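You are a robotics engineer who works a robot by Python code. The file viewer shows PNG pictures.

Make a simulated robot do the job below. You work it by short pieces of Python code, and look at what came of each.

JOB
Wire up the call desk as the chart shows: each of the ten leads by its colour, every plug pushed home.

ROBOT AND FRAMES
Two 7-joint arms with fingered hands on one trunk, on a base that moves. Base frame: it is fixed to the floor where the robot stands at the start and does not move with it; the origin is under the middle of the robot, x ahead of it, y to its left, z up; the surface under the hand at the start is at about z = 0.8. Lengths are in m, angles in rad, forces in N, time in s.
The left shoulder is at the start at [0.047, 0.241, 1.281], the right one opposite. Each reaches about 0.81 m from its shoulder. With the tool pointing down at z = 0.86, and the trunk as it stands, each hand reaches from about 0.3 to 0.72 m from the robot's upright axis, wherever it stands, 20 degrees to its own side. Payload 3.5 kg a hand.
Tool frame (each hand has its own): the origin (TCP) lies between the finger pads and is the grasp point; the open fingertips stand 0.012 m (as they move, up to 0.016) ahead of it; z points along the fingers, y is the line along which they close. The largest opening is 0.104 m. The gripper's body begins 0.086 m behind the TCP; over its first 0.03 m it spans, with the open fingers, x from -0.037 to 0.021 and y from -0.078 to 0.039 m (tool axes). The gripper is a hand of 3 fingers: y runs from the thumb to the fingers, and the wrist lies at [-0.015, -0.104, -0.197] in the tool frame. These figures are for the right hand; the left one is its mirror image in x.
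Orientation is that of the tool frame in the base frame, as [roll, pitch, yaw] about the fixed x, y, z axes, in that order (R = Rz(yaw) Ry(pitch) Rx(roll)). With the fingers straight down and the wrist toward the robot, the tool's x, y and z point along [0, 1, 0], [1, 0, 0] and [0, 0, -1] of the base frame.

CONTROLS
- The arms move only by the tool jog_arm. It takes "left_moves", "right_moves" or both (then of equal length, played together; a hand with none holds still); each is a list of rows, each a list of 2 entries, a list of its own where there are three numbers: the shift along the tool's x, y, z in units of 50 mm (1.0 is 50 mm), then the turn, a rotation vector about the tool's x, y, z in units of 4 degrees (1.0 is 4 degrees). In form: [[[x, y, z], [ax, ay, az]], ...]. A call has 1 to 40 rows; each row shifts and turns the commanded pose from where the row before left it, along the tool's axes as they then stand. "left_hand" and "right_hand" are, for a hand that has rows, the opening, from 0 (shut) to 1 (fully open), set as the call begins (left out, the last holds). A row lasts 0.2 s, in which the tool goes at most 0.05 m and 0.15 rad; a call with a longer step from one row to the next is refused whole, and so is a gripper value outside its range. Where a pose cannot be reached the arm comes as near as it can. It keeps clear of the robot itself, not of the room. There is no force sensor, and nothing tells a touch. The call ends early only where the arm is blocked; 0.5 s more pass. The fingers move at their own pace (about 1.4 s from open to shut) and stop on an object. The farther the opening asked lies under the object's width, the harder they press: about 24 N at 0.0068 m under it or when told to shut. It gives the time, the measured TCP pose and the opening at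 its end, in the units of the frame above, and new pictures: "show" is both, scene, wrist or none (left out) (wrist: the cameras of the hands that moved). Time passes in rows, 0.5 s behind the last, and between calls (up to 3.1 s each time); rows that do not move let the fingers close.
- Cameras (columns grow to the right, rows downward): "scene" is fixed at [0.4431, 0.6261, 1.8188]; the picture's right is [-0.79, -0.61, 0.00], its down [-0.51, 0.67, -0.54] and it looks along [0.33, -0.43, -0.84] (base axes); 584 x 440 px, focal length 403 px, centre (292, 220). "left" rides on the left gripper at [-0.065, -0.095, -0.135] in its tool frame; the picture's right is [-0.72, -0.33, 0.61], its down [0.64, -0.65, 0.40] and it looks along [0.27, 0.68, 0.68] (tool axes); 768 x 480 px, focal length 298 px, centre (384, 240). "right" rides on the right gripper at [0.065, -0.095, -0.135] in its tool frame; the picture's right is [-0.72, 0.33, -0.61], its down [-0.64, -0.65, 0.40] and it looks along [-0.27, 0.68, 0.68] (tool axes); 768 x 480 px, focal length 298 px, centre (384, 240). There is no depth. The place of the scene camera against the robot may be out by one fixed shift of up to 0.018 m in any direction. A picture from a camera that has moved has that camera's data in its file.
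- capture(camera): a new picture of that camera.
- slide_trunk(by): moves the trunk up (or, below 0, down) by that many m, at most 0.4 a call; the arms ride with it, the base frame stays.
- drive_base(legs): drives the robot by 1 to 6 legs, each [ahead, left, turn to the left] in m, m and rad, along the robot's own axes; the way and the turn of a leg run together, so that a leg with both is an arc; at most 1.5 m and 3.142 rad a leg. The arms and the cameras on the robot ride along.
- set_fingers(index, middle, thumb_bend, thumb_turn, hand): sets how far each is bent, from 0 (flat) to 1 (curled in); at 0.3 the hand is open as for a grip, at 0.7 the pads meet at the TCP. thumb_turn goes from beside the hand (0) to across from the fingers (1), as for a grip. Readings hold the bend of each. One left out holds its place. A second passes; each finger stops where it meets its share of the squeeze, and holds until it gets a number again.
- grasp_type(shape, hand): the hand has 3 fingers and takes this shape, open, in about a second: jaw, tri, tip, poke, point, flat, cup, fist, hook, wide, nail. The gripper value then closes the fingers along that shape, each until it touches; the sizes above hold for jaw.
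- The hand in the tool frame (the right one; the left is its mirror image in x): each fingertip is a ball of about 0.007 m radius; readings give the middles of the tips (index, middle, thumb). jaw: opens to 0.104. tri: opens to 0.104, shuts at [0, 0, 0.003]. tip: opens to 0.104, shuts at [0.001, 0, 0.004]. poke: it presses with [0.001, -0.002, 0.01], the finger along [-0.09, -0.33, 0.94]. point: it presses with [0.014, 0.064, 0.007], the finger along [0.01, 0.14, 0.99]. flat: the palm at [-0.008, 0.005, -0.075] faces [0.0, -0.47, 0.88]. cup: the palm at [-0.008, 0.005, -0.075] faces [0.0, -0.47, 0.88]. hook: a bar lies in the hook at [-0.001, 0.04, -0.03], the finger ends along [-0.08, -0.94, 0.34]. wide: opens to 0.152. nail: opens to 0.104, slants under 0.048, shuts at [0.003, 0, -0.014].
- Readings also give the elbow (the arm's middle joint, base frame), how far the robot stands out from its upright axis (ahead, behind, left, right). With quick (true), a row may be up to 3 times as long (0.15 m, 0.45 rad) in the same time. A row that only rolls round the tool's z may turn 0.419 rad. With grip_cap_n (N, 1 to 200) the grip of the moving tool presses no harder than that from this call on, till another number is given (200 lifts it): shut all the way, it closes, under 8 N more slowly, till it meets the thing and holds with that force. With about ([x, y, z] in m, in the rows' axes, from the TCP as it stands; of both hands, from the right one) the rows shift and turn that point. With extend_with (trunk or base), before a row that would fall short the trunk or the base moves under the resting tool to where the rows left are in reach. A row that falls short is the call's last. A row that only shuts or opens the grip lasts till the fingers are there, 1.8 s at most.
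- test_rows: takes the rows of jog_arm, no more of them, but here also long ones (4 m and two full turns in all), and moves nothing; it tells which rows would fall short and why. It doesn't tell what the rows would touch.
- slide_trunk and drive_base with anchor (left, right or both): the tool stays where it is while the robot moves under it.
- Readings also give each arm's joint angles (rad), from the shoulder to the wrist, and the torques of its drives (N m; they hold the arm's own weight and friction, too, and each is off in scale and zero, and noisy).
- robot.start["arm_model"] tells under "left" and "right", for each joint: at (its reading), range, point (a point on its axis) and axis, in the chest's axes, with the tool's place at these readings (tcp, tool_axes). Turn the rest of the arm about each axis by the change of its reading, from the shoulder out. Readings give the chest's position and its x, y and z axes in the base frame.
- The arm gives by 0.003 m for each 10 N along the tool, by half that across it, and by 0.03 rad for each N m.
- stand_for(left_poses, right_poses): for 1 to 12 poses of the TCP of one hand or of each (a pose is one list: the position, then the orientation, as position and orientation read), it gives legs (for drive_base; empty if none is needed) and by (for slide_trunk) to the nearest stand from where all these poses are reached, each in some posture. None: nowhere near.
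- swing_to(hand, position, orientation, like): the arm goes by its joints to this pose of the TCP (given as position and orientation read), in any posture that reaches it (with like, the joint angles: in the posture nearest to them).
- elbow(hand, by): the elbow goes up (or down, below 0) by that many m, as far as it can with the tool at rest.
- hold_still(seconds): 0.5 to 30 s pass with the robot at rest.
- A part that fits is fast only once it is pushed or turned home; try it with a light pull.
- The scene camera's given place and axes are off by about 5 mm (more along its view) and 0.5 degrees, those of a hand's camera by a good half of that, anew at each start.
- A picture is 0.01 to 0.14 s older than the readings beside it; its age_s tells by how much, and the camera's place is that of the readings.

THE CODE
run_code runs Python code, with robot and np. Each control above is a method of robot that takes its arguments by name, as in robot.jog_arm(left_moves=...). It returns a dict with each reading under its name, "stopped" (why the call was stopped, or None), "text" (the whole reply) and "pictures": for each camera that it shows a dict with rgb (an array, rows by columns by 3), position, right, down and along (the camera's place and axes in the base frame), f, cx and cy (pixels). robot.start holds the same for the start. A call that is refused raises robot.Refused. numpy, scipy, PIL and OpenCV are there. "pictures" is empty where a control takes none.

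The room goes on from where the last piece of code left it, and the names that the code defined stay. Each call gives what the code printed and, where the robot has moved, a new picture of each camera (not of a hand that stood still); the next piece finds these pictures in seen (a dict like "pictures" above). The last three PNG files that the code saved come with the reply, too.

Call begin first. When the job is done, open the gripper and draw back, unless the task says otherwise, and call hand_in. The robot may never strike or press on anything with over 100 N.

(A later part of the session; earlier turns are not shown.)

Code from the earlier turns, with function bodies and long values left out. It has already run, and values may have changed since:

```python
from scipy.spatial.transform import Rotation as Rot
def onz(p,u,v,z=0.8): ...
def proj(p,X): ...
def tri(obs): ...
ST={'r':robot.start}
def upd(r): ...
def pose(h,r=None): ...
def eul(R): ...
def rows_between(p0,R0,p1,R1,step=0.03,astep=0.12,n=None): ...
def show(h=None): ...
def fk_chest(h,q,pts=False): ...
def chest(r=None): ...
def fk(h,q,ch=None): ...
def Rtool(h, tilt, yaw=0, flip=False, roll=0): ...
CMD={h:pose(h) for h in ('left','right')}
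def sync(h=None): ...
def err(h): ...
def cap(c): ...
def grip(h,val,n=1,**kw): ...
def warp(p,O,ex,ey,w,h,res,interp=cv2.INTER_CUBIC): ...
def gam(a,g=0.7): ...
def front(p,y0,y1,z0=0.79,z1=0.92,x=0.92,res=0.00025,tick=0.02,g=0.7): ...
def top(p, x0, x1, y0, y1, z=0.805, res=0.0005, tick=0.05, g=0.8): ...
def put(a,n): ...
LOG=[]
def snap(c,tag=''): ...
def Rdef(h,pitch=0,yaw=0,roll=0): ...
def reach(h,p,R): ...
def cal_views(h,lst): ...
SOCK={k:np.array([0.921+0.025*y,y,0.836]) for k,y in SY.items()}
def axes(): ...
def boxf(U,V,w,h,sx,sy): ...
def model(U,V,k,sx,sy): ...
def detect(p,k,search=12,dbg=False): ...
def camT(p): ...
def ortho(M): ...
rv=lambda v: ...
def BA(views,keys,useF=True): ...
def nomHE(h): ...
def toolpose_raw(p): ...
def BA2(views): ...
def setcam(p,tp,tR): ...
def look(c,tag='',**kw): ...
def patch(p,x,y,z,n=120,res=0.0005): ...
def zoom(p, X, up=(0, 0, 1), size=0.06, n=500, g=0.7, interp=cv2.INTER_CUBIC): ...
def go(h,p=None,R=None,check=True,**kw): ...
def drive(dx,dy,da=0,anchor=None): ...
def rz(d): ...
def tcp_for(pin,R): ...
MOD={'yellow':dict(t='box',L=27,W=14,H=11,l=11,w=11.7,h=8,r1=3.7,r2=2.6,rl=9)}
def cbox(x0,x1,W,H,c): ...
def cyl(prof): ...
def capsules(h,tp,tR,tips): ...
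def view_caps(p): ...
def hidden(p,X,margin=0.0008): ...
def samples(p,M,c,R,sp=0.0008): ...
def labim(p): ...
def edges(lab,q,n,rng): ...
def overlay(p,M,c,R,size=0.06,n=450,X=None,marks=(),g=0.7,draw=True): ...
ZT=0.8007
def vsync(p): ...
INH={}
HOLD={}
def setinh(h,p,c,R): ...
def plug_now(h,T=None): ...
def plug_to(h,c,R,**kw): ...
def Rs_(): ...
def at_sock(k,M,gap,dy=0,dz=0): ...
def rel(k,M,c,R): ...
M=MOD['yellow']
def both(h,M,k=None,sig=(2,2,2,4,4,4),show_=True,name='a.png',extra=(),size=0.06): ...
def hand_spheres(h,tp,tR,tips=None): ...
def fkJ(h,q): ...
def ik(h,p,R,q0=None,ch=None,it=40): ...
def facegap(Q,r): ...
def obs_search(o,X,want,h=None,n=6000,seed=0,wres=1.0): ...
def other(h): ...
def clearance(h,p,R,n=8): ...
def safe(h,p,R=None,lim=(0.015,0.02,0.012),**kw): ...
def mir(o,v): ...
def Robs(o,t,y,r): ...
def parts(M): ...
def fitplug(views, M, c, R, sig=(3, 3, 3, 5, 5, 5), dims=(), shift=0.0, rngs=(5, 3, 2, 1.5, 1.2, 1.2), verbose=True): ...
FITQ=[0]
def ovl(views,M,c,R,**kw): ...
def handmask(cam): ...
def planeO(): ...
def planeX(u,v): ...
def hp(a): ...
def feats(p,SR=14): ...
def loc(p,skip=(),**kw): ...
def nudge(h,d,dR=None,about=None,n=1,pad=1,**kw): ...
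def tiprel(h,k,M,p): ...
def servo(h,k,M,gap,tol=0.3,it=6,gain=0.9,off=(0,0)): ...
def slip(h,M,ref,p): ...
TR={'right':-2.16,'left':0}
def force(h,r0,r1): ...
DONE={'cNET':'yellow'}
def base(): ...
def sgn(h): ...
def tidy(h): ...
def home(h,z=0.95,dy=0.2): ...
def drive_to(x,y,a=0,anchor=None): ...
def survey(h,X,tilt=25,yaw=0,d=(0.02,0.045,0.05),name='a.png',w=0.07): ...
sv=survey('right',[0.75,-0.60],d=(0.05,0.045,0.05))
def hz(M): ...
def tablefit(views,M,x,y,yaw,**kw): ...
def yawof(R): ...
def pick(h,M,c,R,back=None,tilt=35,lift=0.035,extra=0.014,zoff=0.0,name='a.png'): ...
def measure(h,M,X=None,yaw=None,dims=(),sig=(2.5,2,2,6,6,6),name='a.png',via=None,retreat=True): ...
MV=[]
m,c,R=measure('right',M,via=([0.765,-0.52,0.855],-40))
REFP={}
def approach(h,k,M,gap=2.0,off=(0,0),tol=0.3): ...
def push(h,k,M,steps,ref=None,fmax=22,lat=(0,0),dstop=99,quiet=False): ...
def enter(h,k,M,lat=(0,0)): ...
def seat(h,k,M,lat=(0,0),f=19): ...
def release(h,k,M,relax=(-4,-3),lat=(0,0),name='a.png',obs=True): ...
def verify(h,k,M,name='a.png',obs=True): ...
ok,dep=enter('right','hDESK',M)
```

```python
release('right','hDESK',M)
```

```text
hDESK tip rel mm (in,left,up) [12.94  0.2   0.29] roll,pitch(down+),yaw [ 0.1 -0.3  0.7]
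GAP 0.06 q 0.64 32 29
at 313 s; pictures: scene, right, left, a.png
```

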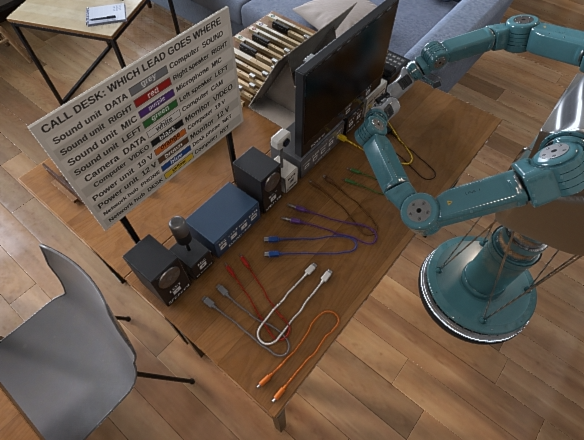

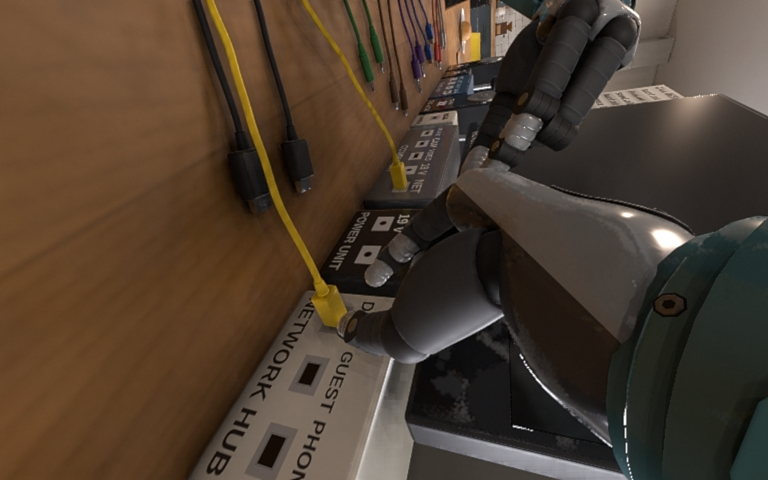

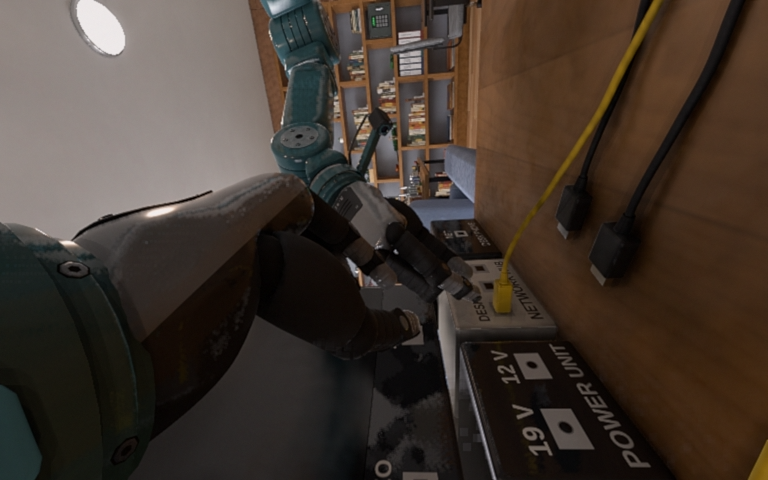

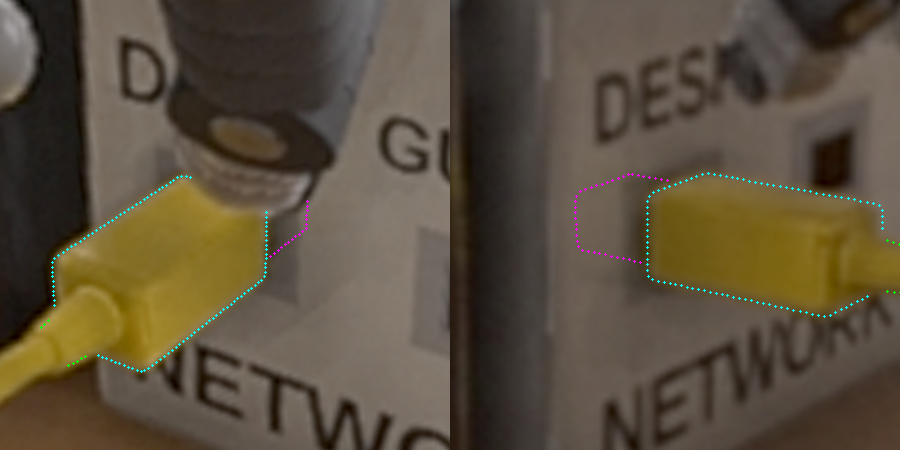

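```python
DONE['hDESK']='yellow';HOLD.clear()
_hs=hand_spheres
def hand_spheres(h,tp,tR,tips=None):
    Q,r=_hs(h,tp,tR,tips)
    if h in HOLD:
        M=HOLD[h];a,B=INH[h];c=tp+tR@a;d=(tR@B)[:,0]
        Q=np.vstack([Q,c+d*(M['l']-3)*1e-3,c-d*0.004]);r=np.r_[r,0.004,0.007]
    return Q,r
def servo(h,k,M,gap,tol=0.4,it=7,gain=0.6,off=(0,0)):
    for i in range(it+1):
        p=look(h);d,e=tiprel(h,k,M,p);print('  servo',np.round(d,2),np.round(e,1),p['nk'],'sd %.2f'%p['sd'].max())
        er=np.array([-gap,off[0],off[1]])-d
        if (abs(er[1:]).max()<tol and abs(er[0])<1.3) or i==it:return p,d
        er[0]=0.3 if 0<er[0]<1.3 else (0 if abs(er[0])<1.3 else er[0])
        nudge(h,Rs_()@er*gain*1e-3)
_release=release
def release(h,k,M,col=None,**kw):
    HOLD.pop(h,None);g=_release(h,k,M,**kw);GAP[k]=g;return g
GAP={}
home('left');home('right')
drive_to(0.245,0.21)
M=MOD['blue']
sv=survey('left',[0.825,0.22],yaw=20,d=(0.03,0.02,0.055));show()
```

```text
base [0.2345, 0.2188, 0.012]
survey nk 36 sd 0.11
left p [0.8606, 0.2108, 0.8543] o [-3.137, -0.436, 0.349] w 0.0239 q [1.312, 0.223, -1.269, 1.337, 0.853, -0.934, -0.283] elb [0.589, 0.5032, 1.0262]
right p [0.7702, 0.034, 0.9493] o [3.138, 0.61, -3.115] w 0.0241 q [1.562, 1.133, -1.443, 2.03, 1.531, -0.71, -0.922] elb [0.4797, -0.2812, 1.1227]
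base [0.2345, 0.2192, 0.012] chest [0.2987, 0.2211, 1.1521] t 324.6
at 325 s; pictures: scene, right, left, a.png
```

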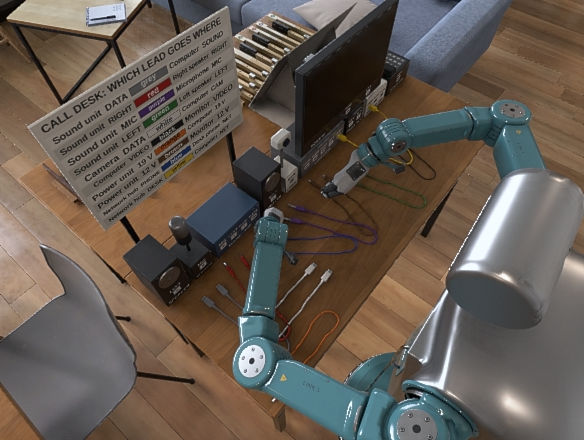

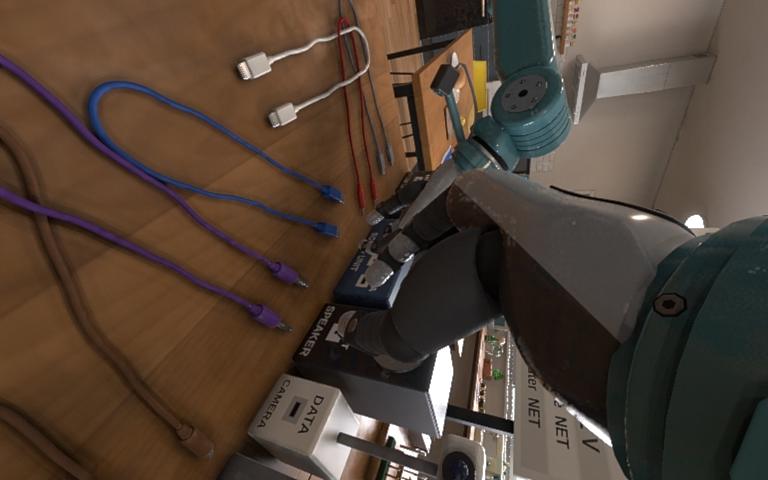

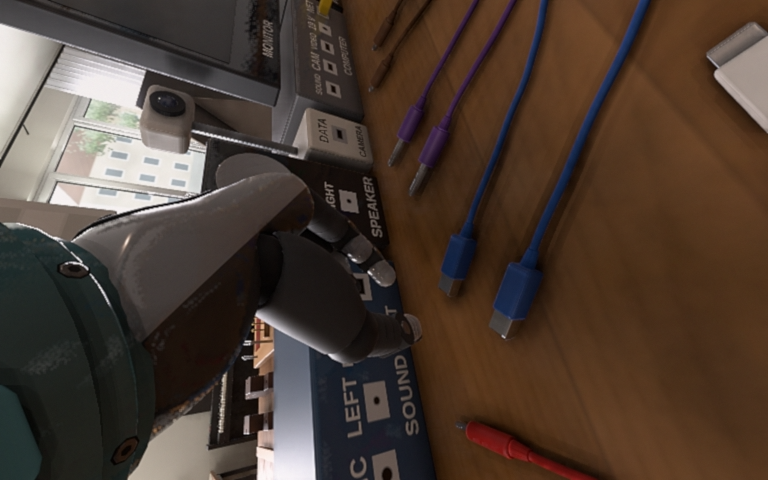

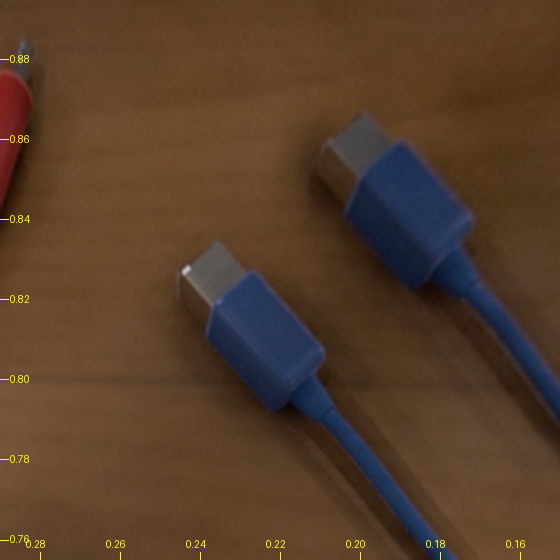

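```python
m,c,R=tablefit([sv],M,0.821,0.231,37);m,cB,RB=tablefit([sv],M,0.850,0.195,36)
put(np.hstack([ovl([sv],M,c,R,n=350),ovl([sv],M,cB,RB,n=350)]),'b.png')
p4=pick('left',M,c,R);show('left')
plug_to('left',[0.76,0.31,0.88],rz(20),step=0.015)
sv=survey('right',[0.84,0.19],yaw=20,d=(0.0,0.03,0.055),name='c.png');show()
```

```text
fit c [0.8204 0.2331 0.8067] rpy [ 0.  -0.6 41.6] n 272 q 0.73 sd [0.1 0.2 0.2 0.9 0.7 0.5] {} sh [0.]
fit c [0.8521 0.197  0.8067] rpy [ 0.  -0.3 42.2] n 214 q 0.73 sd [0.2 0.3 0.3 1.  0.9 0.9] {} sh [0.]
fit c [0.8208 0.2333 0.8067] rpy [-0.  -0.3 41.9] n 141 q 0.70 sd [0.3 0.2 0.2 0.5 0.4 0.6] {} sh [0.]
w 0.0077 [[-0.0016, 0.0103, 0.0038], [0.0092, -0.0027, -0.0535], [0.0, -0.011, 0.0015]]
fit c [0.822  0.2334 0.8411] rpy [ 0.  -0.9 42.3] n 59 q 0.72 sd [0.9 0.7 0.5 1.5 1.3 1.5] {} sh [0.]
w 0.0083
left p [0.8077, 0.2225, 0.8464] o [-3.139, -0.611, 0.726] w 0.0083 q [1.206, 0.195, -1.356, 1.642, 0.258, -1.34, 0.328] elb [0.5763, 0.4966, 0.9958]
base [0.2345, 0.2192, 0.012] chest [0.299, 0.2209, 1.1516] t 332.5
survey nk 21 sd 0.17
left p [0.7443, 0.3039, 0.8869] o [3.137, -0.603, 0.355] w 0.0083 q [1.236, 0.686, -1.323, 2.152, 0.55, -1.121, 0.058] elb [0.5356, 0.6354, 1.0315]
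right p [0.8307, 0.2167, 0.8568] o [3.141, 0.437, -2.791] w 0.026 q [1.456, 0.386, -1.435, 1.258, 1.777, -0.88, -1.375] elb [0.6043, -0.1024, 1.0668]
base [0.2345, 0.2192, 0.012] chest [0.2985, 0.2212, 1.1508] t 337.4
at 337 s; pictures: scene, right, left, b.png, a.png, c.png
```

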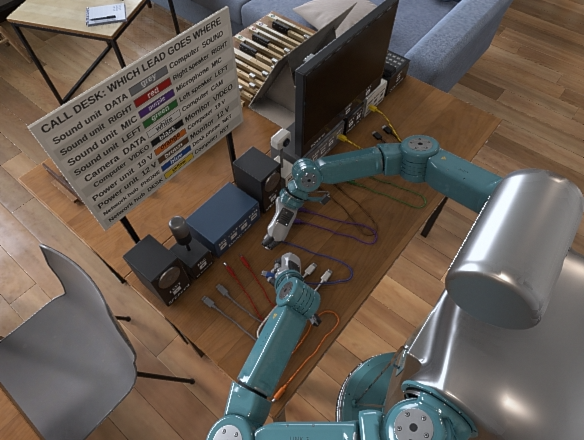

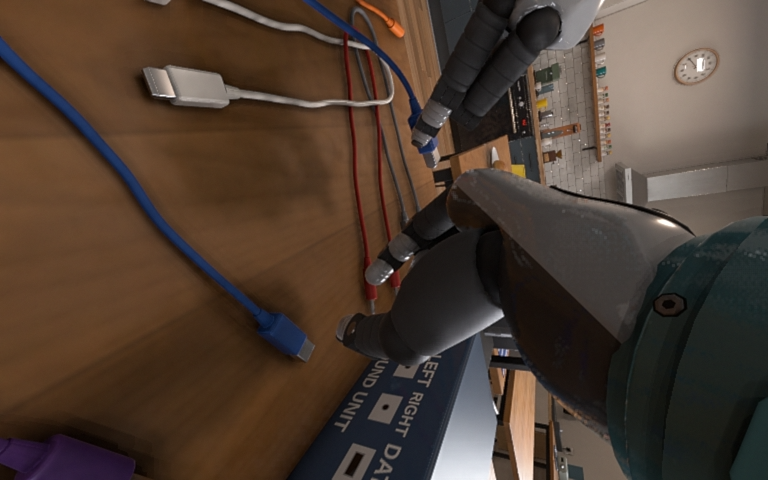

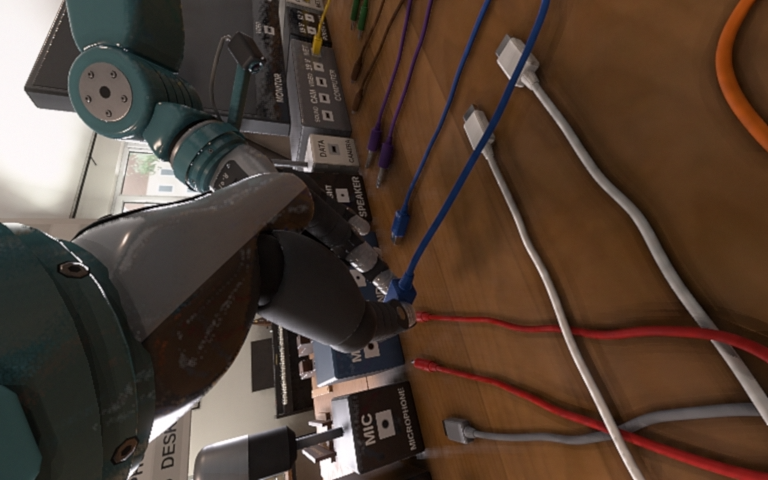

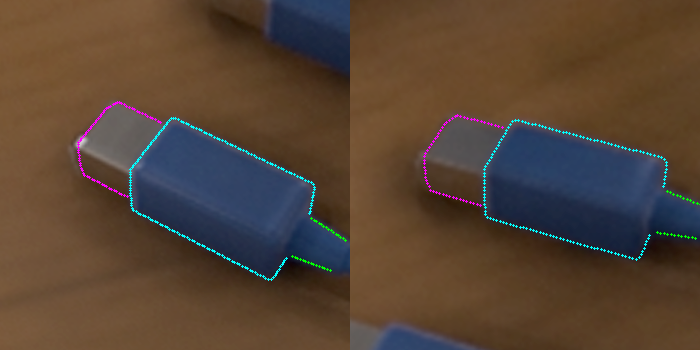

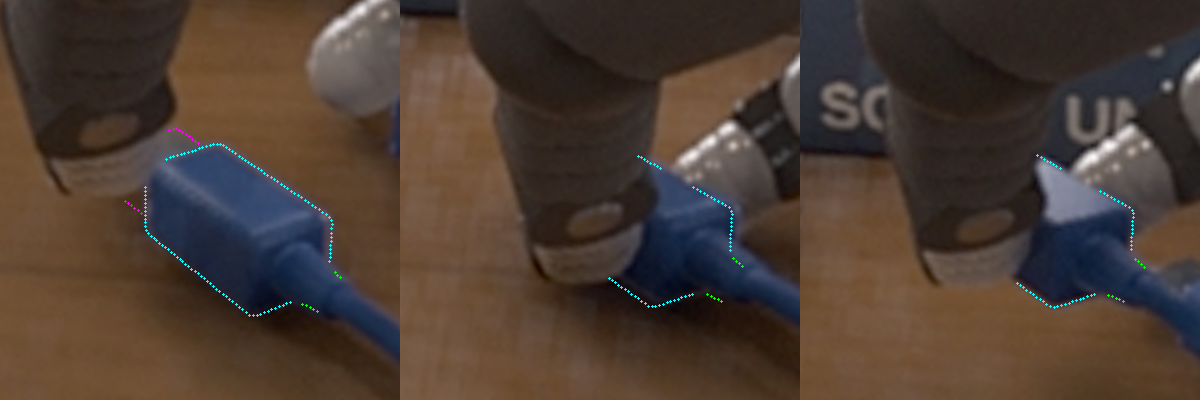

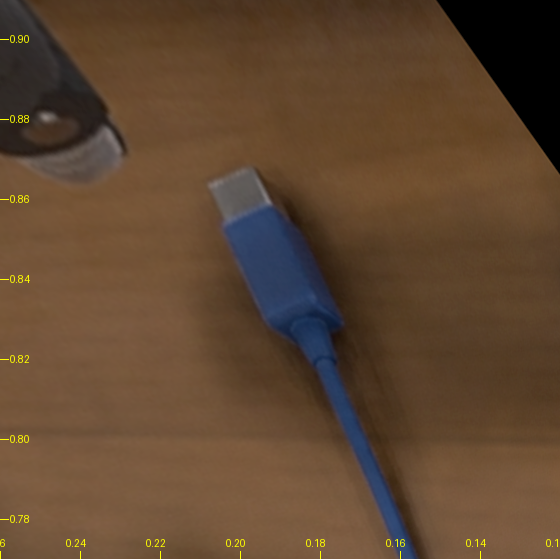

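```python
m,c,R=tablefit([sv],M,0.853,0.195,26)
p4=pick('right',M,c,R)
def go2(T,step=0.02,astep=0.08,check=True):
    # T: {hand:(p,R)} tool targets, played together
    n=1
    for h,(p,R) in T.items():
        n=max(n,len(rows_between(*CMD[h],np.array(p,float),R,step,astep)))
        if check:
            ok,t=reach(h,p,R)
            if not ok:raise RuntimeError(h+' no reach: '+t[:500])
    rows={h:rows_between(*CMD[h],np.array(p,float),R,n=n) for h,(p,R) in T.items()}
    for i in range(0,n,40):
        r=upd(robot.jog_arm(**{h+'_moves':v[i:i+40] for h,v in rows.items()}))
    for h,(p,R) in T.items():
        if np.linalg.norm(pose(h)[0]-p)>0.012:print('OFF',h,pose(h)[0]-p);sync(h)
        else:CMD[h]=(np.array(p,float),R)
def ptool(h,c,R): a,B=INH[h];tR=R@B.T;return np.array(c)-tR@a,tR
def rp(yaw,pitch=0): return rz(yaw)@Rot.from_euler('y',pitch,degrees=True).as_matrix()
by=base()[1]
go2({'left':ptool('left',[0.79,by+0.10,0.95],rp(0)),'right':ptool('right',[0.79,by-0.08,0.95],rp(0))})
go2({'left':ptool('left',[0.79,by+0.12,1.12],rp(0,-20)),'right':ptool('right',[0.79,by-0.12,1.12],rp(0,-20))})
show()
```

```text
fit c [0.8545 0.1958 0.8067] rpy [-0.3 -1.1 24.7] n 209 q 0.66 sd [0.3 0.1 0.3 0.7 0.6 0.3] {} sh [0.]
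fit c [0.8547 0.1962 0.8066] rpy [-0.3 -1.  24.7] n 122 q 0.74 sd [0.3 0.2 0.2 0.5 0.4 0.6] {} sh [0.]
w 0.0075 [[0.0033, 0.0094, 0.0044], [-0.0092, -0.0031, -0.0509], [-0.0045, -0.0114, 0.0023]]
fit c [0.8552 0.1964 0.8404] rpy [-0.3 -0.4 24.5] n 68 q 0.16 sd [1.  0.8 0.6 2.  1.7 1.6] {} sh [0.]
w 0.0066
left p [0.771, 0.3399, 1.1201] o [3.14, -0.95, 0.003] w 0.0095 q [1.696, 0.902, -1.143, 2.175, 1.19, -0.969, -0.536] elb [0.5157, 0.6853, 1.1505]
right p [0.77, 0.1022, 1.1217] o [3.137, 0.934, -3.138] w 0.0076 q [1.841, 0.979, -1.3, 2.196, 1.237, -0.892, -0.496] elb [0.5188, -0.2474, 1.1736]
base [0.2345, 0.2192, 0.012] chest [0.2987, 0.221, 1.1517] t 348.8
at 349 s; pictures: scene, right, left, a.png
```

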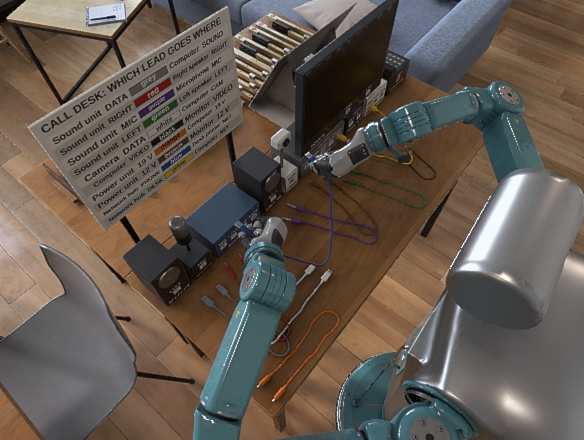

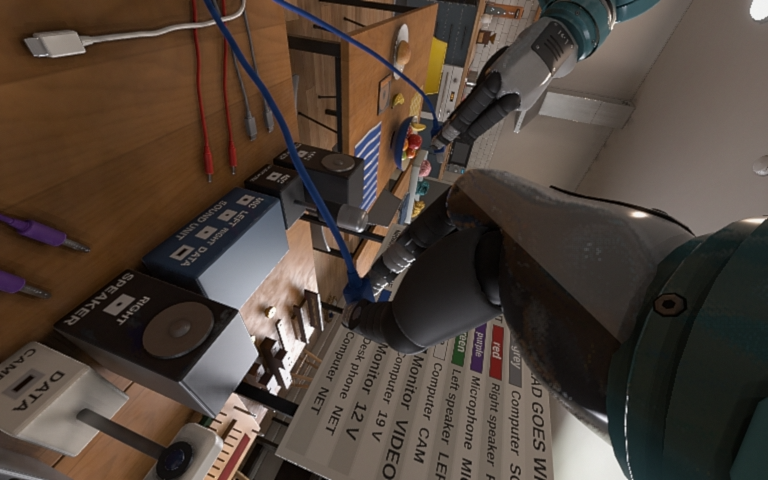

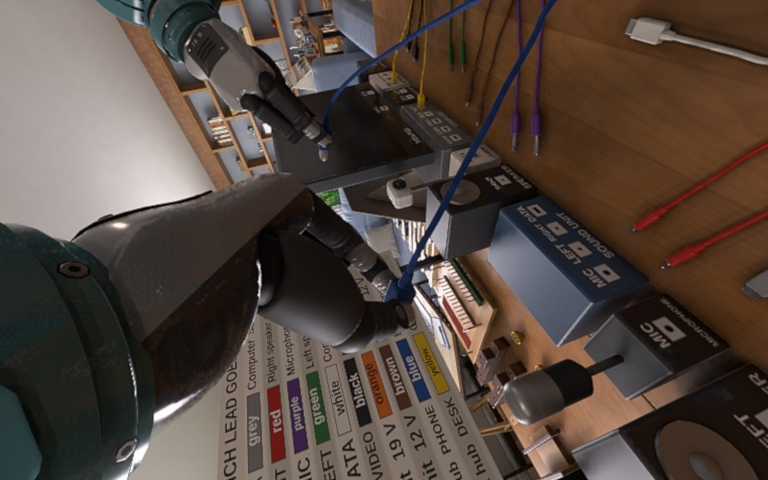

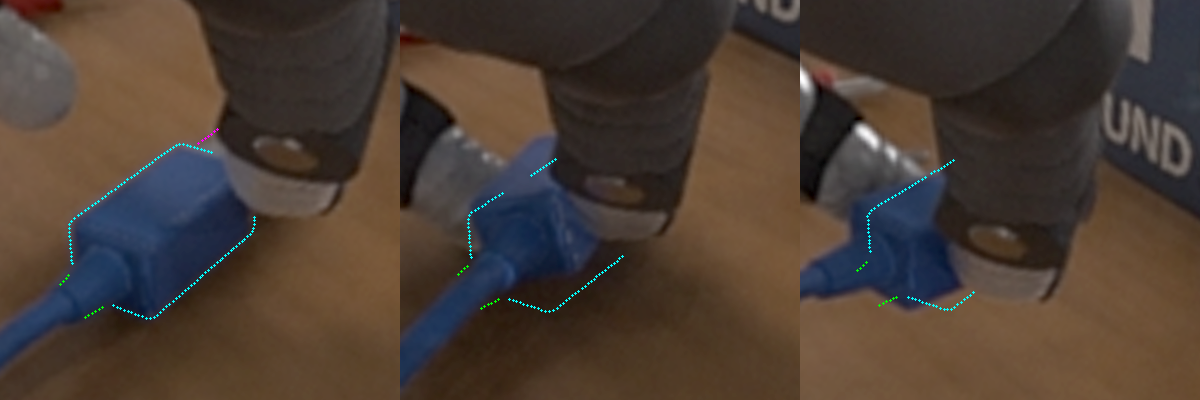

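```python
S=cap('scene')
print(onz(S,470,75,0.05),onz(S,500,40,0.1),onz(S,505,12,0.6),onz(S,424,236,0.0),onz(S,503,120,ZT))
drive_to(0.225,-0.55)
by=base()[1]
go2({'left':ptool('left',[0.80,by+0.10,0.98],rp(0,-10)),'right':ptool('right',[0.78,by-0.06,0.98],rp(0,-10))})
go2({'left':ptool('left',[0.82,by+0.15,0.92],rp(0)),'right':ptool('right',[0.76,by-0.04,0.87],rp(0))})
show()
```

```text
[ 0.8905 -1.9298  0.05  ] [ 0.8706 -2.3461  0.1   ] [ 0.8222 -1.7379  0.6   ] [ 0.547  -0.6391  0.    ] [ 0.5032 -0.6848  0.8007]
base [0.227, -0.5356, 0.018]
left p [0.8015, -0.3856, 0.9267] o [3.139, -0.608, 0.003] w 0.0095 q [1.415, 0.881, -1.312, 1.843, 1.379, -0.77, -0.867] elb [0.5057, -0.0756, 1.0868]
right p [0.7424, -0.5738, 0.8772] o [3.133, 0.593, 3.136] w 0.0075 q [1.407, 0.691, -1.52, 2.018, 0.822, -0.773, -0.234] elb [0.5556, -0.9427, 1.0686]
base [0.227, -0.5359, 0.018] chest [0.2927, -0.5374, 1.1532] t 358.3
at 358 s; pictures: scene, right, left
```

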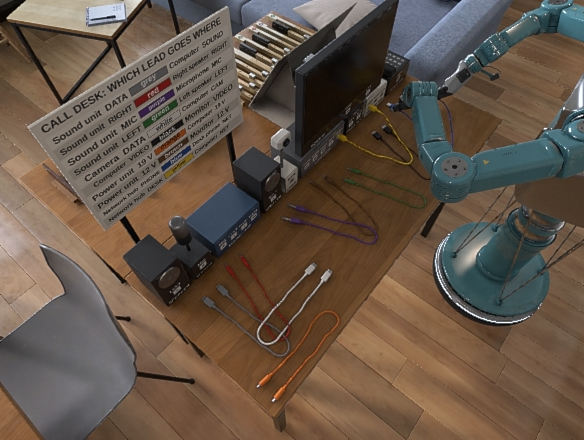

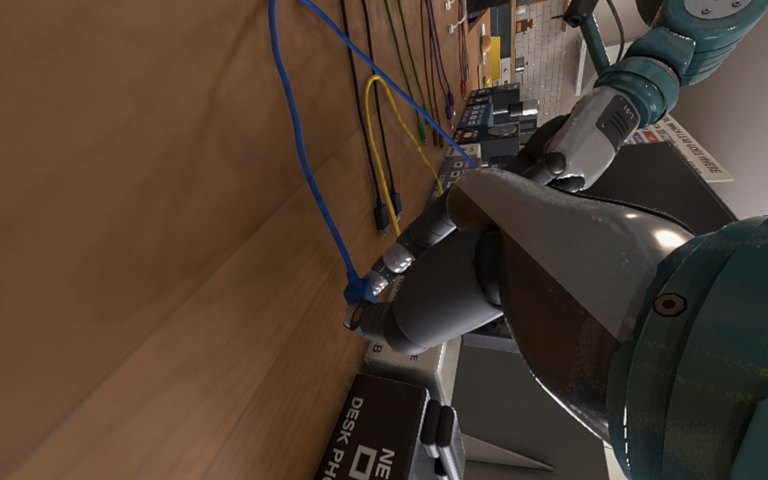

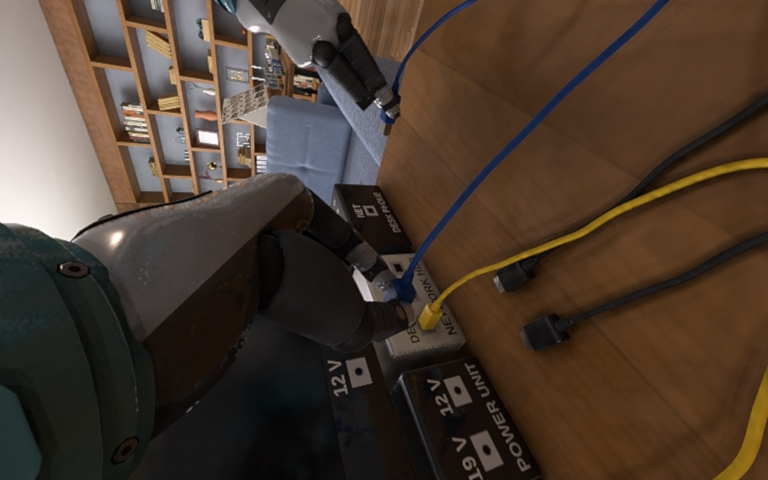

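```python
def toframe(v,T1,T0):
    # view taken when the tool stood at T1, re-expressed as if the tool stood at T0
    A=T0[1]@T1[1].T;f=lambda x:T0[0]+A@(x-T1[0]);w=dict(v)
    w['caps']=[(f(a),f(b),r) for a,b,r in view_caps(v)];w['position']=f(v['position'])
    for k in('right','down','along'):w[k]=A@v[k]
    return w
def rx(d): return Rot.from_euler('x',d,degrees=True).as_matrix()
def measure2(h,M,X=None,dims=(),sig=(2.5,2,2,6,6,6),name='a.png',roll=40,od=(0.085,0.06,0.025)):
    o=other(h);b=base();s=sgn(o)
    if X is None:X=[0.745,b[1]-s*0.01,0.862]
    X=np.array(X);oT=(X+mir(o,od),Robs(o,42,-12,-10))
    if CMD[o][0][1]*s<oT[0][1]*s+0.03:safe(o,oT[0]+mir(o,[0,0.06,0.02]),oT[1])
    safe(h,*ptool(h,X,rz(s*15)),step=0.02,astep=0.08,lim=(0.005,0.012,0.012),pad=1);tidy(h)
    ph=look(h)
    if ph['nk']>=8:vsync(ph)
    safe(o,*oT,pad=2,lim=(0.012,0.018,0.008));v1=look(o);v1['other']=ph['tool']
    safe(h,*ptool(h,X,rz(s*10)@rx(-s*roll)),astep=0.08,lim=(0.005,0.012,0.008),pad=2)
    p2=look(h);v2=look(o);v2['other']=p2['tool'];ph['other']=pose(o,ph['r'])
    print('slip',slip(h,M,ph,p2))
    safe(h,*ptool(h,X,rz(s*5)),astep=0.08,lim=(0.005,0.012,0.008))
    V=[ph,v1,toframe(v2,p2['tool'],ph['tool'])];print('nk',[p['nk'] for p in V+[p2]]);MV[:]=V
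    MSH[:]=[0,0.45 if min(ph['nk'],v1['nk'])>=8 else 0.9,0.45 if min(p2['nk'],v2['nk'])>=8 else 0.9]
    return refit(h,M,sig=sig,dims=dims,name=name)
MSH=[0,.5,.5]
def refit(h,M,d=(0,0,0),a=(0,0,0),sig=(2.5,2,2,6,6,6),dims=(),name='a.png',rngs=(5,3,2,1.5,1.2,1.2)):
    V=MV;c,R=plug_now(h,V[0]['tool']);piv=c-R[:,0]*0.016;dR=R@Rot.from_euler('xyz',a,degrees=True).as_matrix()@R.T
    c=piv+dR@(c-piv)+R@np.array(d)*1e-3;R=dR@R
    m,c,R=fitplug(V,M,c,R,sig=sig,shift=MSH,dims=dims,verbose=False,rngs=rngs)
    m,c,R=fitplug(V,M,c,R,sig=sig,shift=MSH,dims=dims,rngs=(2,1.5,1.2,1.2))
    put(ovl(V,m,c,R),name);setinh(h,V[0],c,R)
    print('in hand (roll,pitch,yaw vs tilt 35):',np.round(np.degrees(eul(Rtool(h,35)@INH[h][1])),1),np.round(INH[h][0]*1e3,1));return m,c,R
import inspect
def measure(h,M,X=None,dims=(),sig=(2.5,2,2,6,6,6),name='a.png',via=None):
    o=other(h);b=base();s=sgn(o)
    if via is not None:plug_to(h,via[0],rz(via[1]),step=0.02)
    if o in HOLD:return measure2(h,M,X,dims,sig,name)
    if X is None:X=[0.745+0.0193*(b[1]+0.4),b[1]+s*0.04,0.855]
    safe(h,*ptool(h,X,rz(s*10)),step=0.02,astep=0.08,lim=(0.005,0.012,0.012),pad=1);tidy(h)
    ph=look(h)
    if ph['nk']>=8:vsync(ph)
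    X=plug_now(h)[0]
    safe(o,X+mir(o,[0.09,0.04,0.04]),Robs(o,42,-12,-12),grip=0.2,lim=(0.012,0.018,0.01))
    safe(o,X+mir(o,[0.102,-0.010,0.010]),Robs(o,42,-12,-10),pad=2,lim=(0.012,0.018,0.008));v1=look(o);v1['other']=ph['tool']
    safe(o,X+mir(o,[0.096,-0.082,0.020]),Robs(o,27,-20,5),pad=2,lim=(0.012,0.018,0.008));v2=look(o);v2['other']=ph['tool']
    ph['other']=pose(o,ph['r']);V=[ph,v1,v2];print('nk',[p['nk'] for p in V]);MV[:]=V
    MSH[:]=[0]+[0.45 if (p['nk']>=8 and ph['nk']>=8) else 0.9 for p in V[1:]]
    safe(o,X+mir(o,[0.09,0.02,0.05]),Robs(o,40,-12,0),lim=(0.012,0.018,0.008))
    safe(o,[0.80,X[1]+s*0.17,0.935],Robs(o,45,-15,-10),lim=(0.012,0.018,0.008))
    return refit(h,M,sig=sig,dims=dims,name=name)
m,c,R=measure('right',M,X=[0.74,-0.575,0.862])
```

```text
slip (array([0.0072, 0.3195]), np.float32(0.9493954))
nk [15, 22, 22, 20]
fit c [ 0.7383 -0.5762  0.8635] rpy [-1.8  1.9  9.5] n 357 q 0.59 sd [0.2 0.3 0.2 0.9 0.3 0.5] {} sh [0.  0.1 0.1]
in hand (roll,pitch,yaw vs tilt 35): [-2.2  0.7 -5.6] [-10.6  -2.   15.1]
at 366 s; pictures: scene, right, left, a.png
```

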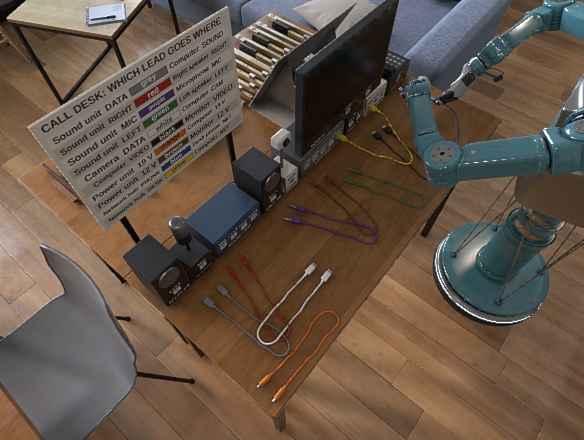

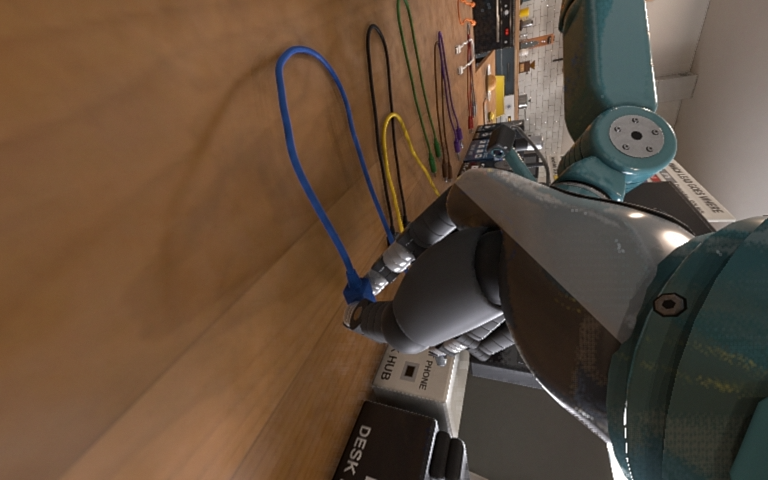

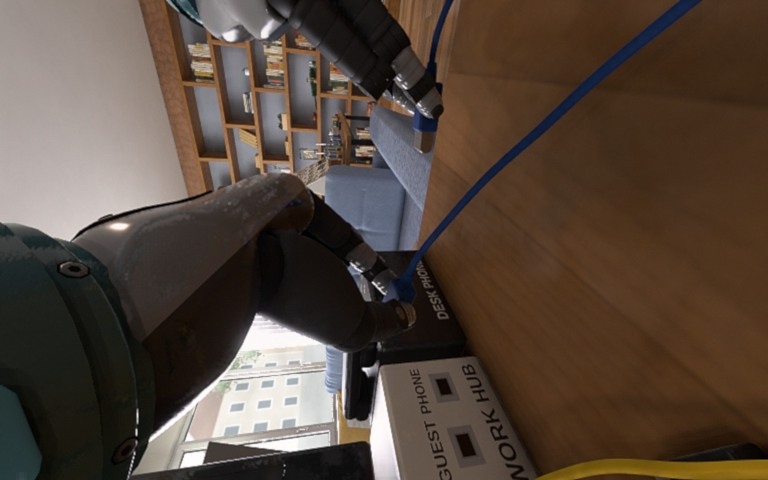

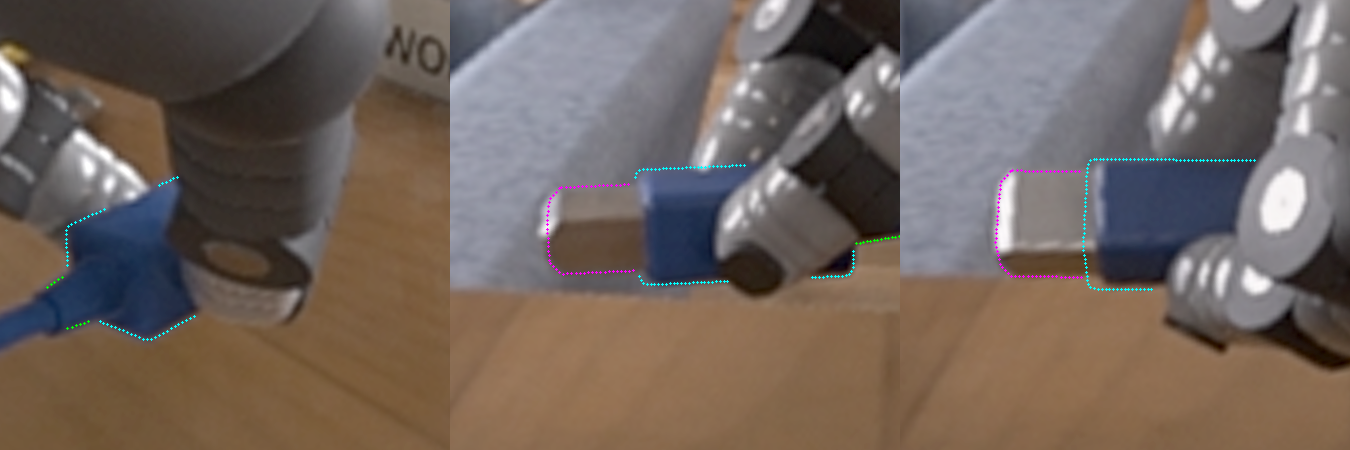

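```python
def depthfit(h,k,M,p,dep):
    m,c,R=fitplug([p],M,at_sock(k,M,-dep),Rs_(),sig=(3,.25,.25,1,1,1),verbose=False,rngs=(4,3,2,1.5,1.2))
    return (Rs_().T@(c-SOCK[k]))[0]*1e3+M['l'],FITQ[0]
def insert(h,k,M,f=19,off=(0,0),rel_=True,tol=0.4,obs=True):
    p,sl=approach(h,k,M,off=off,tol=tol)
    if np.abs(sl).max()>1.6:print('PLUG MOVED IN HAND');return
    ok,dep=enter(h,k,M,lat=off)
    if not ok:print('NOT ENTERED');return
    dep,F=seat(h,k,M,f=f,lat=off);d2,q=depthfit(h,k,M,LOG[-1],dep+0.7);print('depth by outline %.1f of %.1f q %.2f'%(d2,M['l'],q))
    if rel_ and max(dep,d2)>M['l']-2.3:return release(h,k,M,lat=off,obs=obs)
    print('NOT RELEASED')
def aside(o,k): safe(o,[0.79,SOCK[k][1]+sgn(o)*0.18,0.925],Robs(o,40,-10,0),lim=(0.012,0.018,0.008))
aside('left','phone')
insert('right','phone',M)
```

```text
elbow right [1.121, 0.607, -1.068, 1.562, 1.272, -0.791, -1.115]
slip since measuring [-0.18 -0.04] 0.83 q [1.145, 0.546, -1.059, 1.415, 1.346, -0.78, -1.241]
  servo [-4.23 -0.04 -0.67] [-0.3  0.2 -0.1] 10 sd 0.30
  servo [-3.08  0.92  0.25] [-0.2  0.1 -0. ] 10 sd 0.27
  servo [-2.55  0.03 -0.58] [-0.2  0.  -0.1] 9 sd 0.30
  servo [-2.6   0.07 -0.69] [-0.2  0.  -0.1] 10 sd 0.29
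  servo [-2.6   0.14  0.16] [-0.2 -0.  -0. ] 9 sd 0.29
cmd -1.1 tool [-1.1  0.1  0.4] slip [0. 0.] 0.98 depth -1.1 F [ 1.1  0.8 -1. ] nk 10 rms 0.10
cmd 0.4 tool [1.2 0.4 0.3] slip [-0.4 -0.1] 0.89 depth 0.8 F [ 1.6  1.7 -1.3] nk 9 rms 0.11
cmd 1.9 tool [ 2.2  0.1 -0. ] slip [-0.8 -0. ] 0.85 depth 1.4 F [ 1.9  0.7 -0.1] nk 8 rms 0.15
cmd 3.4 tool [ 4.3 -1.1  0.4] slip [-1.9  0.4] 0.87 depth 2.3 F [ 1.6  2.6 -1.5] nk 9 rms 0.14
cmd 4.9 tool [ 5.2 -0.3  0.3] slip [-1.7 -0.1] 0.85 depth 3.5 F [ 4.2  1.9 -1.5] nk 8 rms 0.10
cmd 7.4 tool [ 7.1  0.5 -0.4] slip [-1.7 -0.6] 0.83 depth 5.4 F [ 4.8  1.2 -0.7] nk 9 rms 0.12
cmd 9.9 tool [ 8.4  0.6 -0.6] slip [-2.3 -0.4] 0.84 depth 6.1 F [ 8.2  1.9 -1.8] nk 11 rms 0.12
cmd 12.4 tool [ 9.8  1.  -0.2] slip [-3.5 -0.9] 0.77 depth 6.3 F [10.1  1.6 -1.6] nk 10 rms 0.12
cmd 14.9 tool [10.8  0.7  0.1] slip [-3.5 -1.5] 0.76 depth 7.3 F [13.1  1.4 -1.7] nk 9 rms 0.09
cmd 17.4 tool [14.1 -0.3 -0. ] slip [-3.  -1.1] 0.86 depth 11.0 F [10.4  1.1 -1.5] nk 10 rms 0.12
cmd 19.9 tool [15.  -0.6 -0.3] slip [-3.6 -0.8] 0.85 depth 11.4 F [14.   1.2 -1.7] nk 10 rms 0.10
cmd 21.9 tool [15.3 -0.5 -0.4] slip [-3.6 -0.6] 0.86 depth 11.7 F [17.4  2.7 -2.5] nk 10 rms 0.10
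cmd 23.9 tool [17.1 -0.1  0.3] slip [-5.7  0.2] 0.85 depth 11.4 F [19.   3.5 -2.6] nk 12 rms 0.12
depth by outline 12.1 of 11.7 q 0.56
phone tip rel mm (in,left,up) [11.4   0.75  0.3 ] roll,pitch(down+),yaw [-1.1 -0.1  1.8]
GAP 0.30 q 0.60 13 17
at 391 s; pictures: scene, right, left, a.png
```

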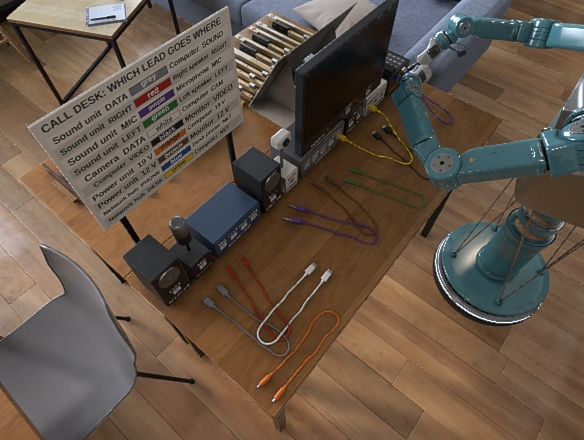

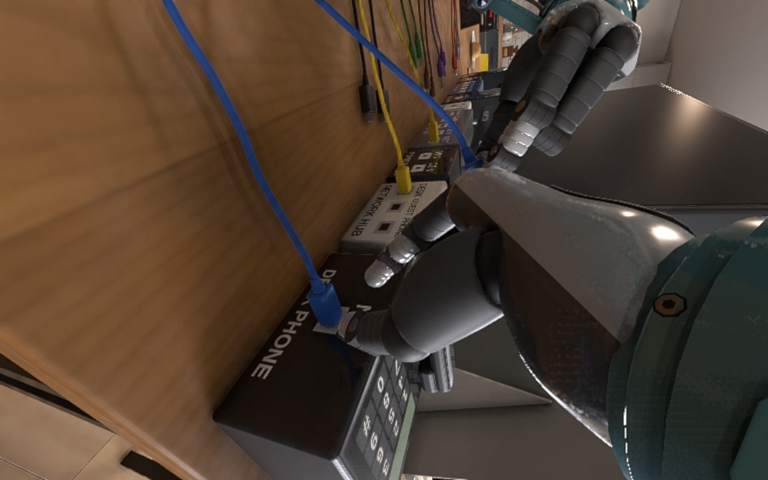

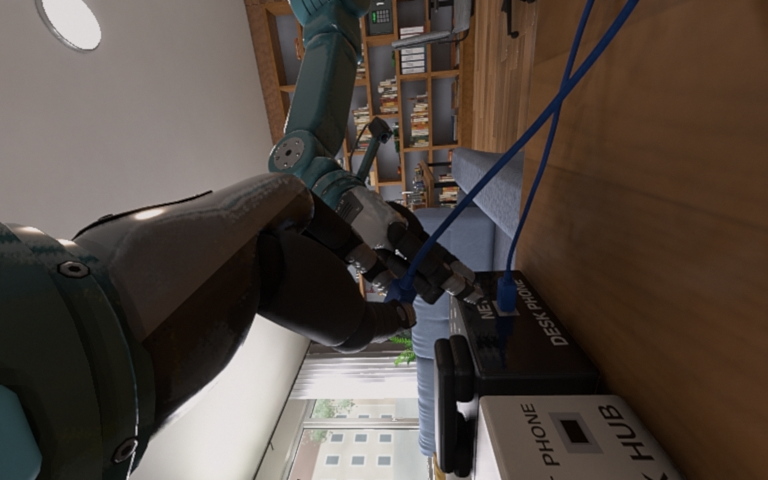

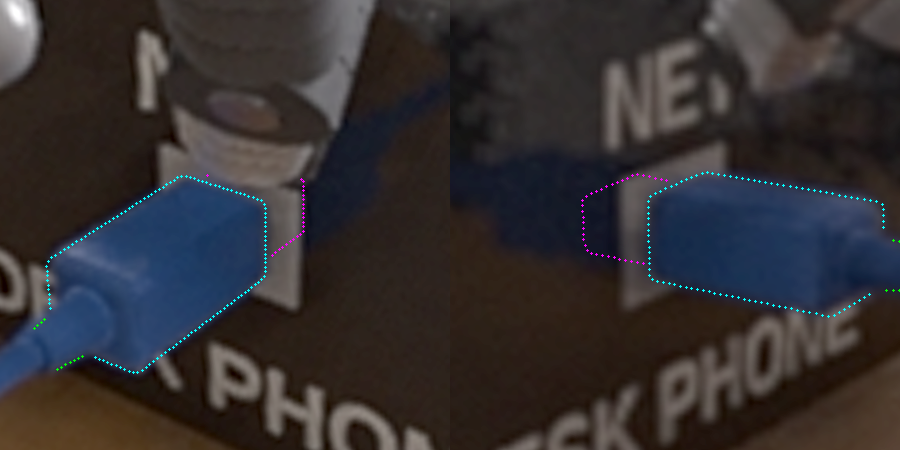

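```python
DONE['phone']='blue';M['l']=13
safe('left',[0.79,-0.43,0.93],Robs('left',40,-5,0))
safe('right',[0.80,-0.69,0.93],Robs('right',40,-10,0),lim=(0.008,0.02,0.012))
m,c,R=measure('left',M,X=[0.742,-0.55,0.872])
```

```text
nk [11, 14, 17]
fit c [ 0.7408 -0.551   0.8727] rpy [ 3.9 -2.9 -8.2] n 620 q 0.72 sd [0.2 0.2 0.2 0.4 0.3 0.1] {} sh [0.  0.4 0.7]
in hand (roll,pitch,yaw vs tilt 35): [ 4.  -3.3  1.5] [10.8 -1.1 12.6]
at 403 s; pictures: scene, right, left, a.png
```

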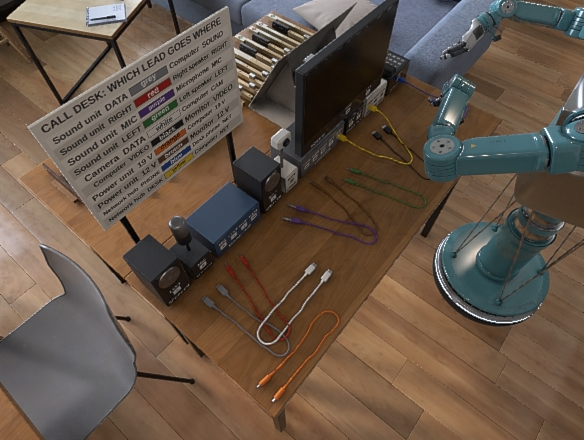

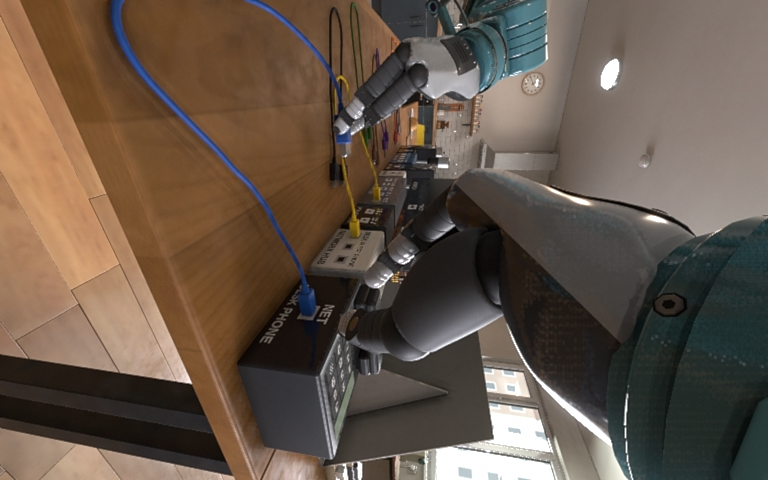

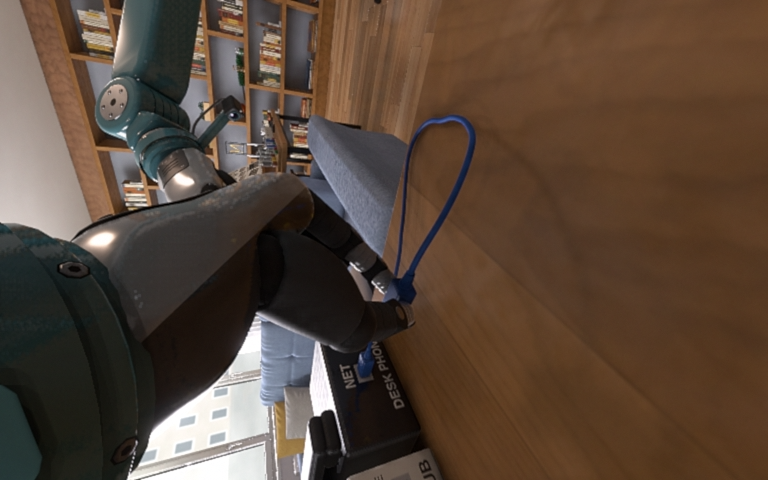

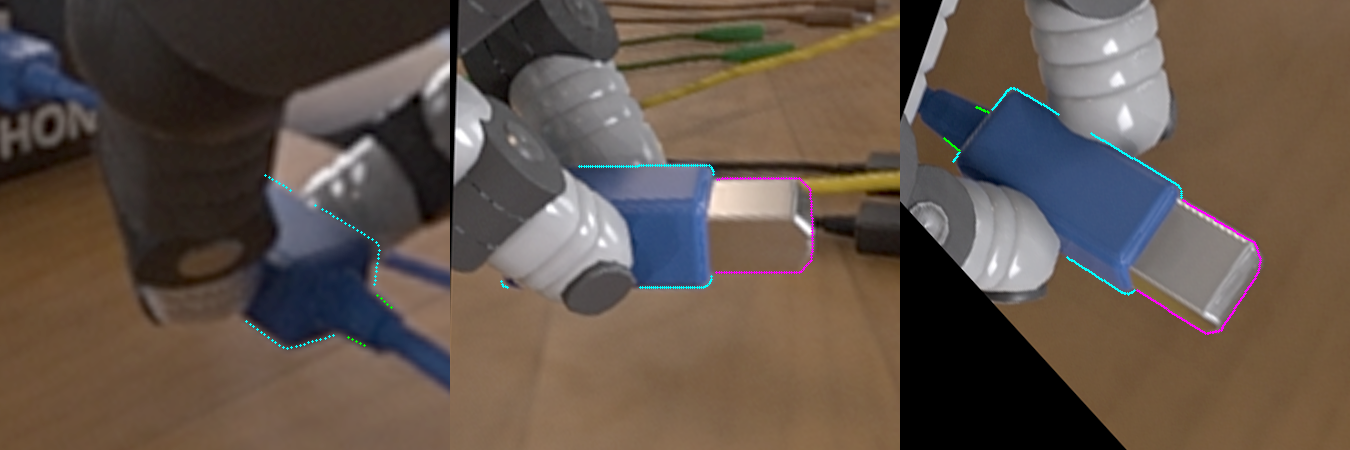

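```python
insert('left','hPHONE',M,f=17)
```

```text
slip since measuring [0.16 0.26] 0.75 q [1.368, 0.391, -1.395, 1.244, 1.525, -0.634, -1.129]
  servo [-2.61  0.67 -0.25] [-0.2  0.2 -0.2] 17 sd 0.15
  servo [-2.7   0.43  0.01] [-0.2  0.2 -0.2] 16 sd 0.16
  servo [-1.91 -0.58 -1.12] [-0.2  0.3 -0.2] 15 sd 0.16
  servo [-2.01 -0.63  0.2 ] [-0.2  0.3 -0.2] 17 sd 0.16
  servo [-2.01 -0.55  0.31] [-0.2  0.3 -0.2] 18 sd 0.16
  servo [-1.75  0.98  0.32] [-0.2  0.2 -0.2] 17 sd 0.16
  servo [-2.09 -0.52  0.15] [-0.2  0.2 -0.2] 17 sd 0.15
  servo [-1.21  0.15  0.23] [-0.2  0.2 -0.2] 17 sd 0.16
cmd 0.3 tool [-0.5  0.7  0.2] slip [-0.7  0.2] 0.98 depth -1.1 F [-0.1  0.1  0.1] nk 17 rms 0.08
cmd 1.8 tool [ 0.8 -0.4 -0. ] slip [-1.6  0.6] 0.95 depth -0.7 F [ 0.6  0.  -0.2] nk 18 rms 0.09
cmd 3.3 tool [ 2.1  0.2 -0. ] slip [-1.2  0.1] 0.97 depth 0.9 F [ 1.7 -0.5 -0.4] nk 18 rms 0.08
cmd 4.8 tool [3.6 1.  0.2] slip [-2.3 -1.3] 0.97 depth 1.3 F [ 1.3 -0.6  0.4] nk 18 rms 0.09
cmd 6.3 tool [ 4.2 -0.8 -0.2] slip [-2.6  0.3] 0.95 depth 1.7 F [ 4.6 -1.4 -0.8] nk 17 rms 0.09
cmd 7.8 tool [ 5.9 -0.5 -0.1] slip [-2.2  0.5] 0.90 depth 3.7 F [ 4.1 -0.5 -0.4] nk 20 rms 0.10
cmd 10.3 tool [ 7.2 -0.7  0. ] slip [-2.6  0.6] 0.88 depth 4.6 F [ 6.5 -1.  -0.5] nk 19 rms 0.10
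cmd 12.8 tool [ 8.3 -0.7  0.1] slip [-3.6  0.6] 0.87 depth 4.7 F [11.4 -2.3 -2.4] nk 20 rms 0.10
cmd 15.3 tool [ 9.2 -0.8 -0.3] slip [-3.9  0.4] 0.88 depth 5.2 F [14.6 -2.4 -2.7] nk 18 rms 0.10
cmd 17.8 tool [10.9 -0.5 -0.2] slip [-4.2  0.4] 0.87 depth 6.7 F [19.  -3.5 -3. ] nk 19 rms 0.10
depth by outline 7.5 of 13.0 q 0.54
NOT RELEASED
at 417 s; pictures: scene, left
```

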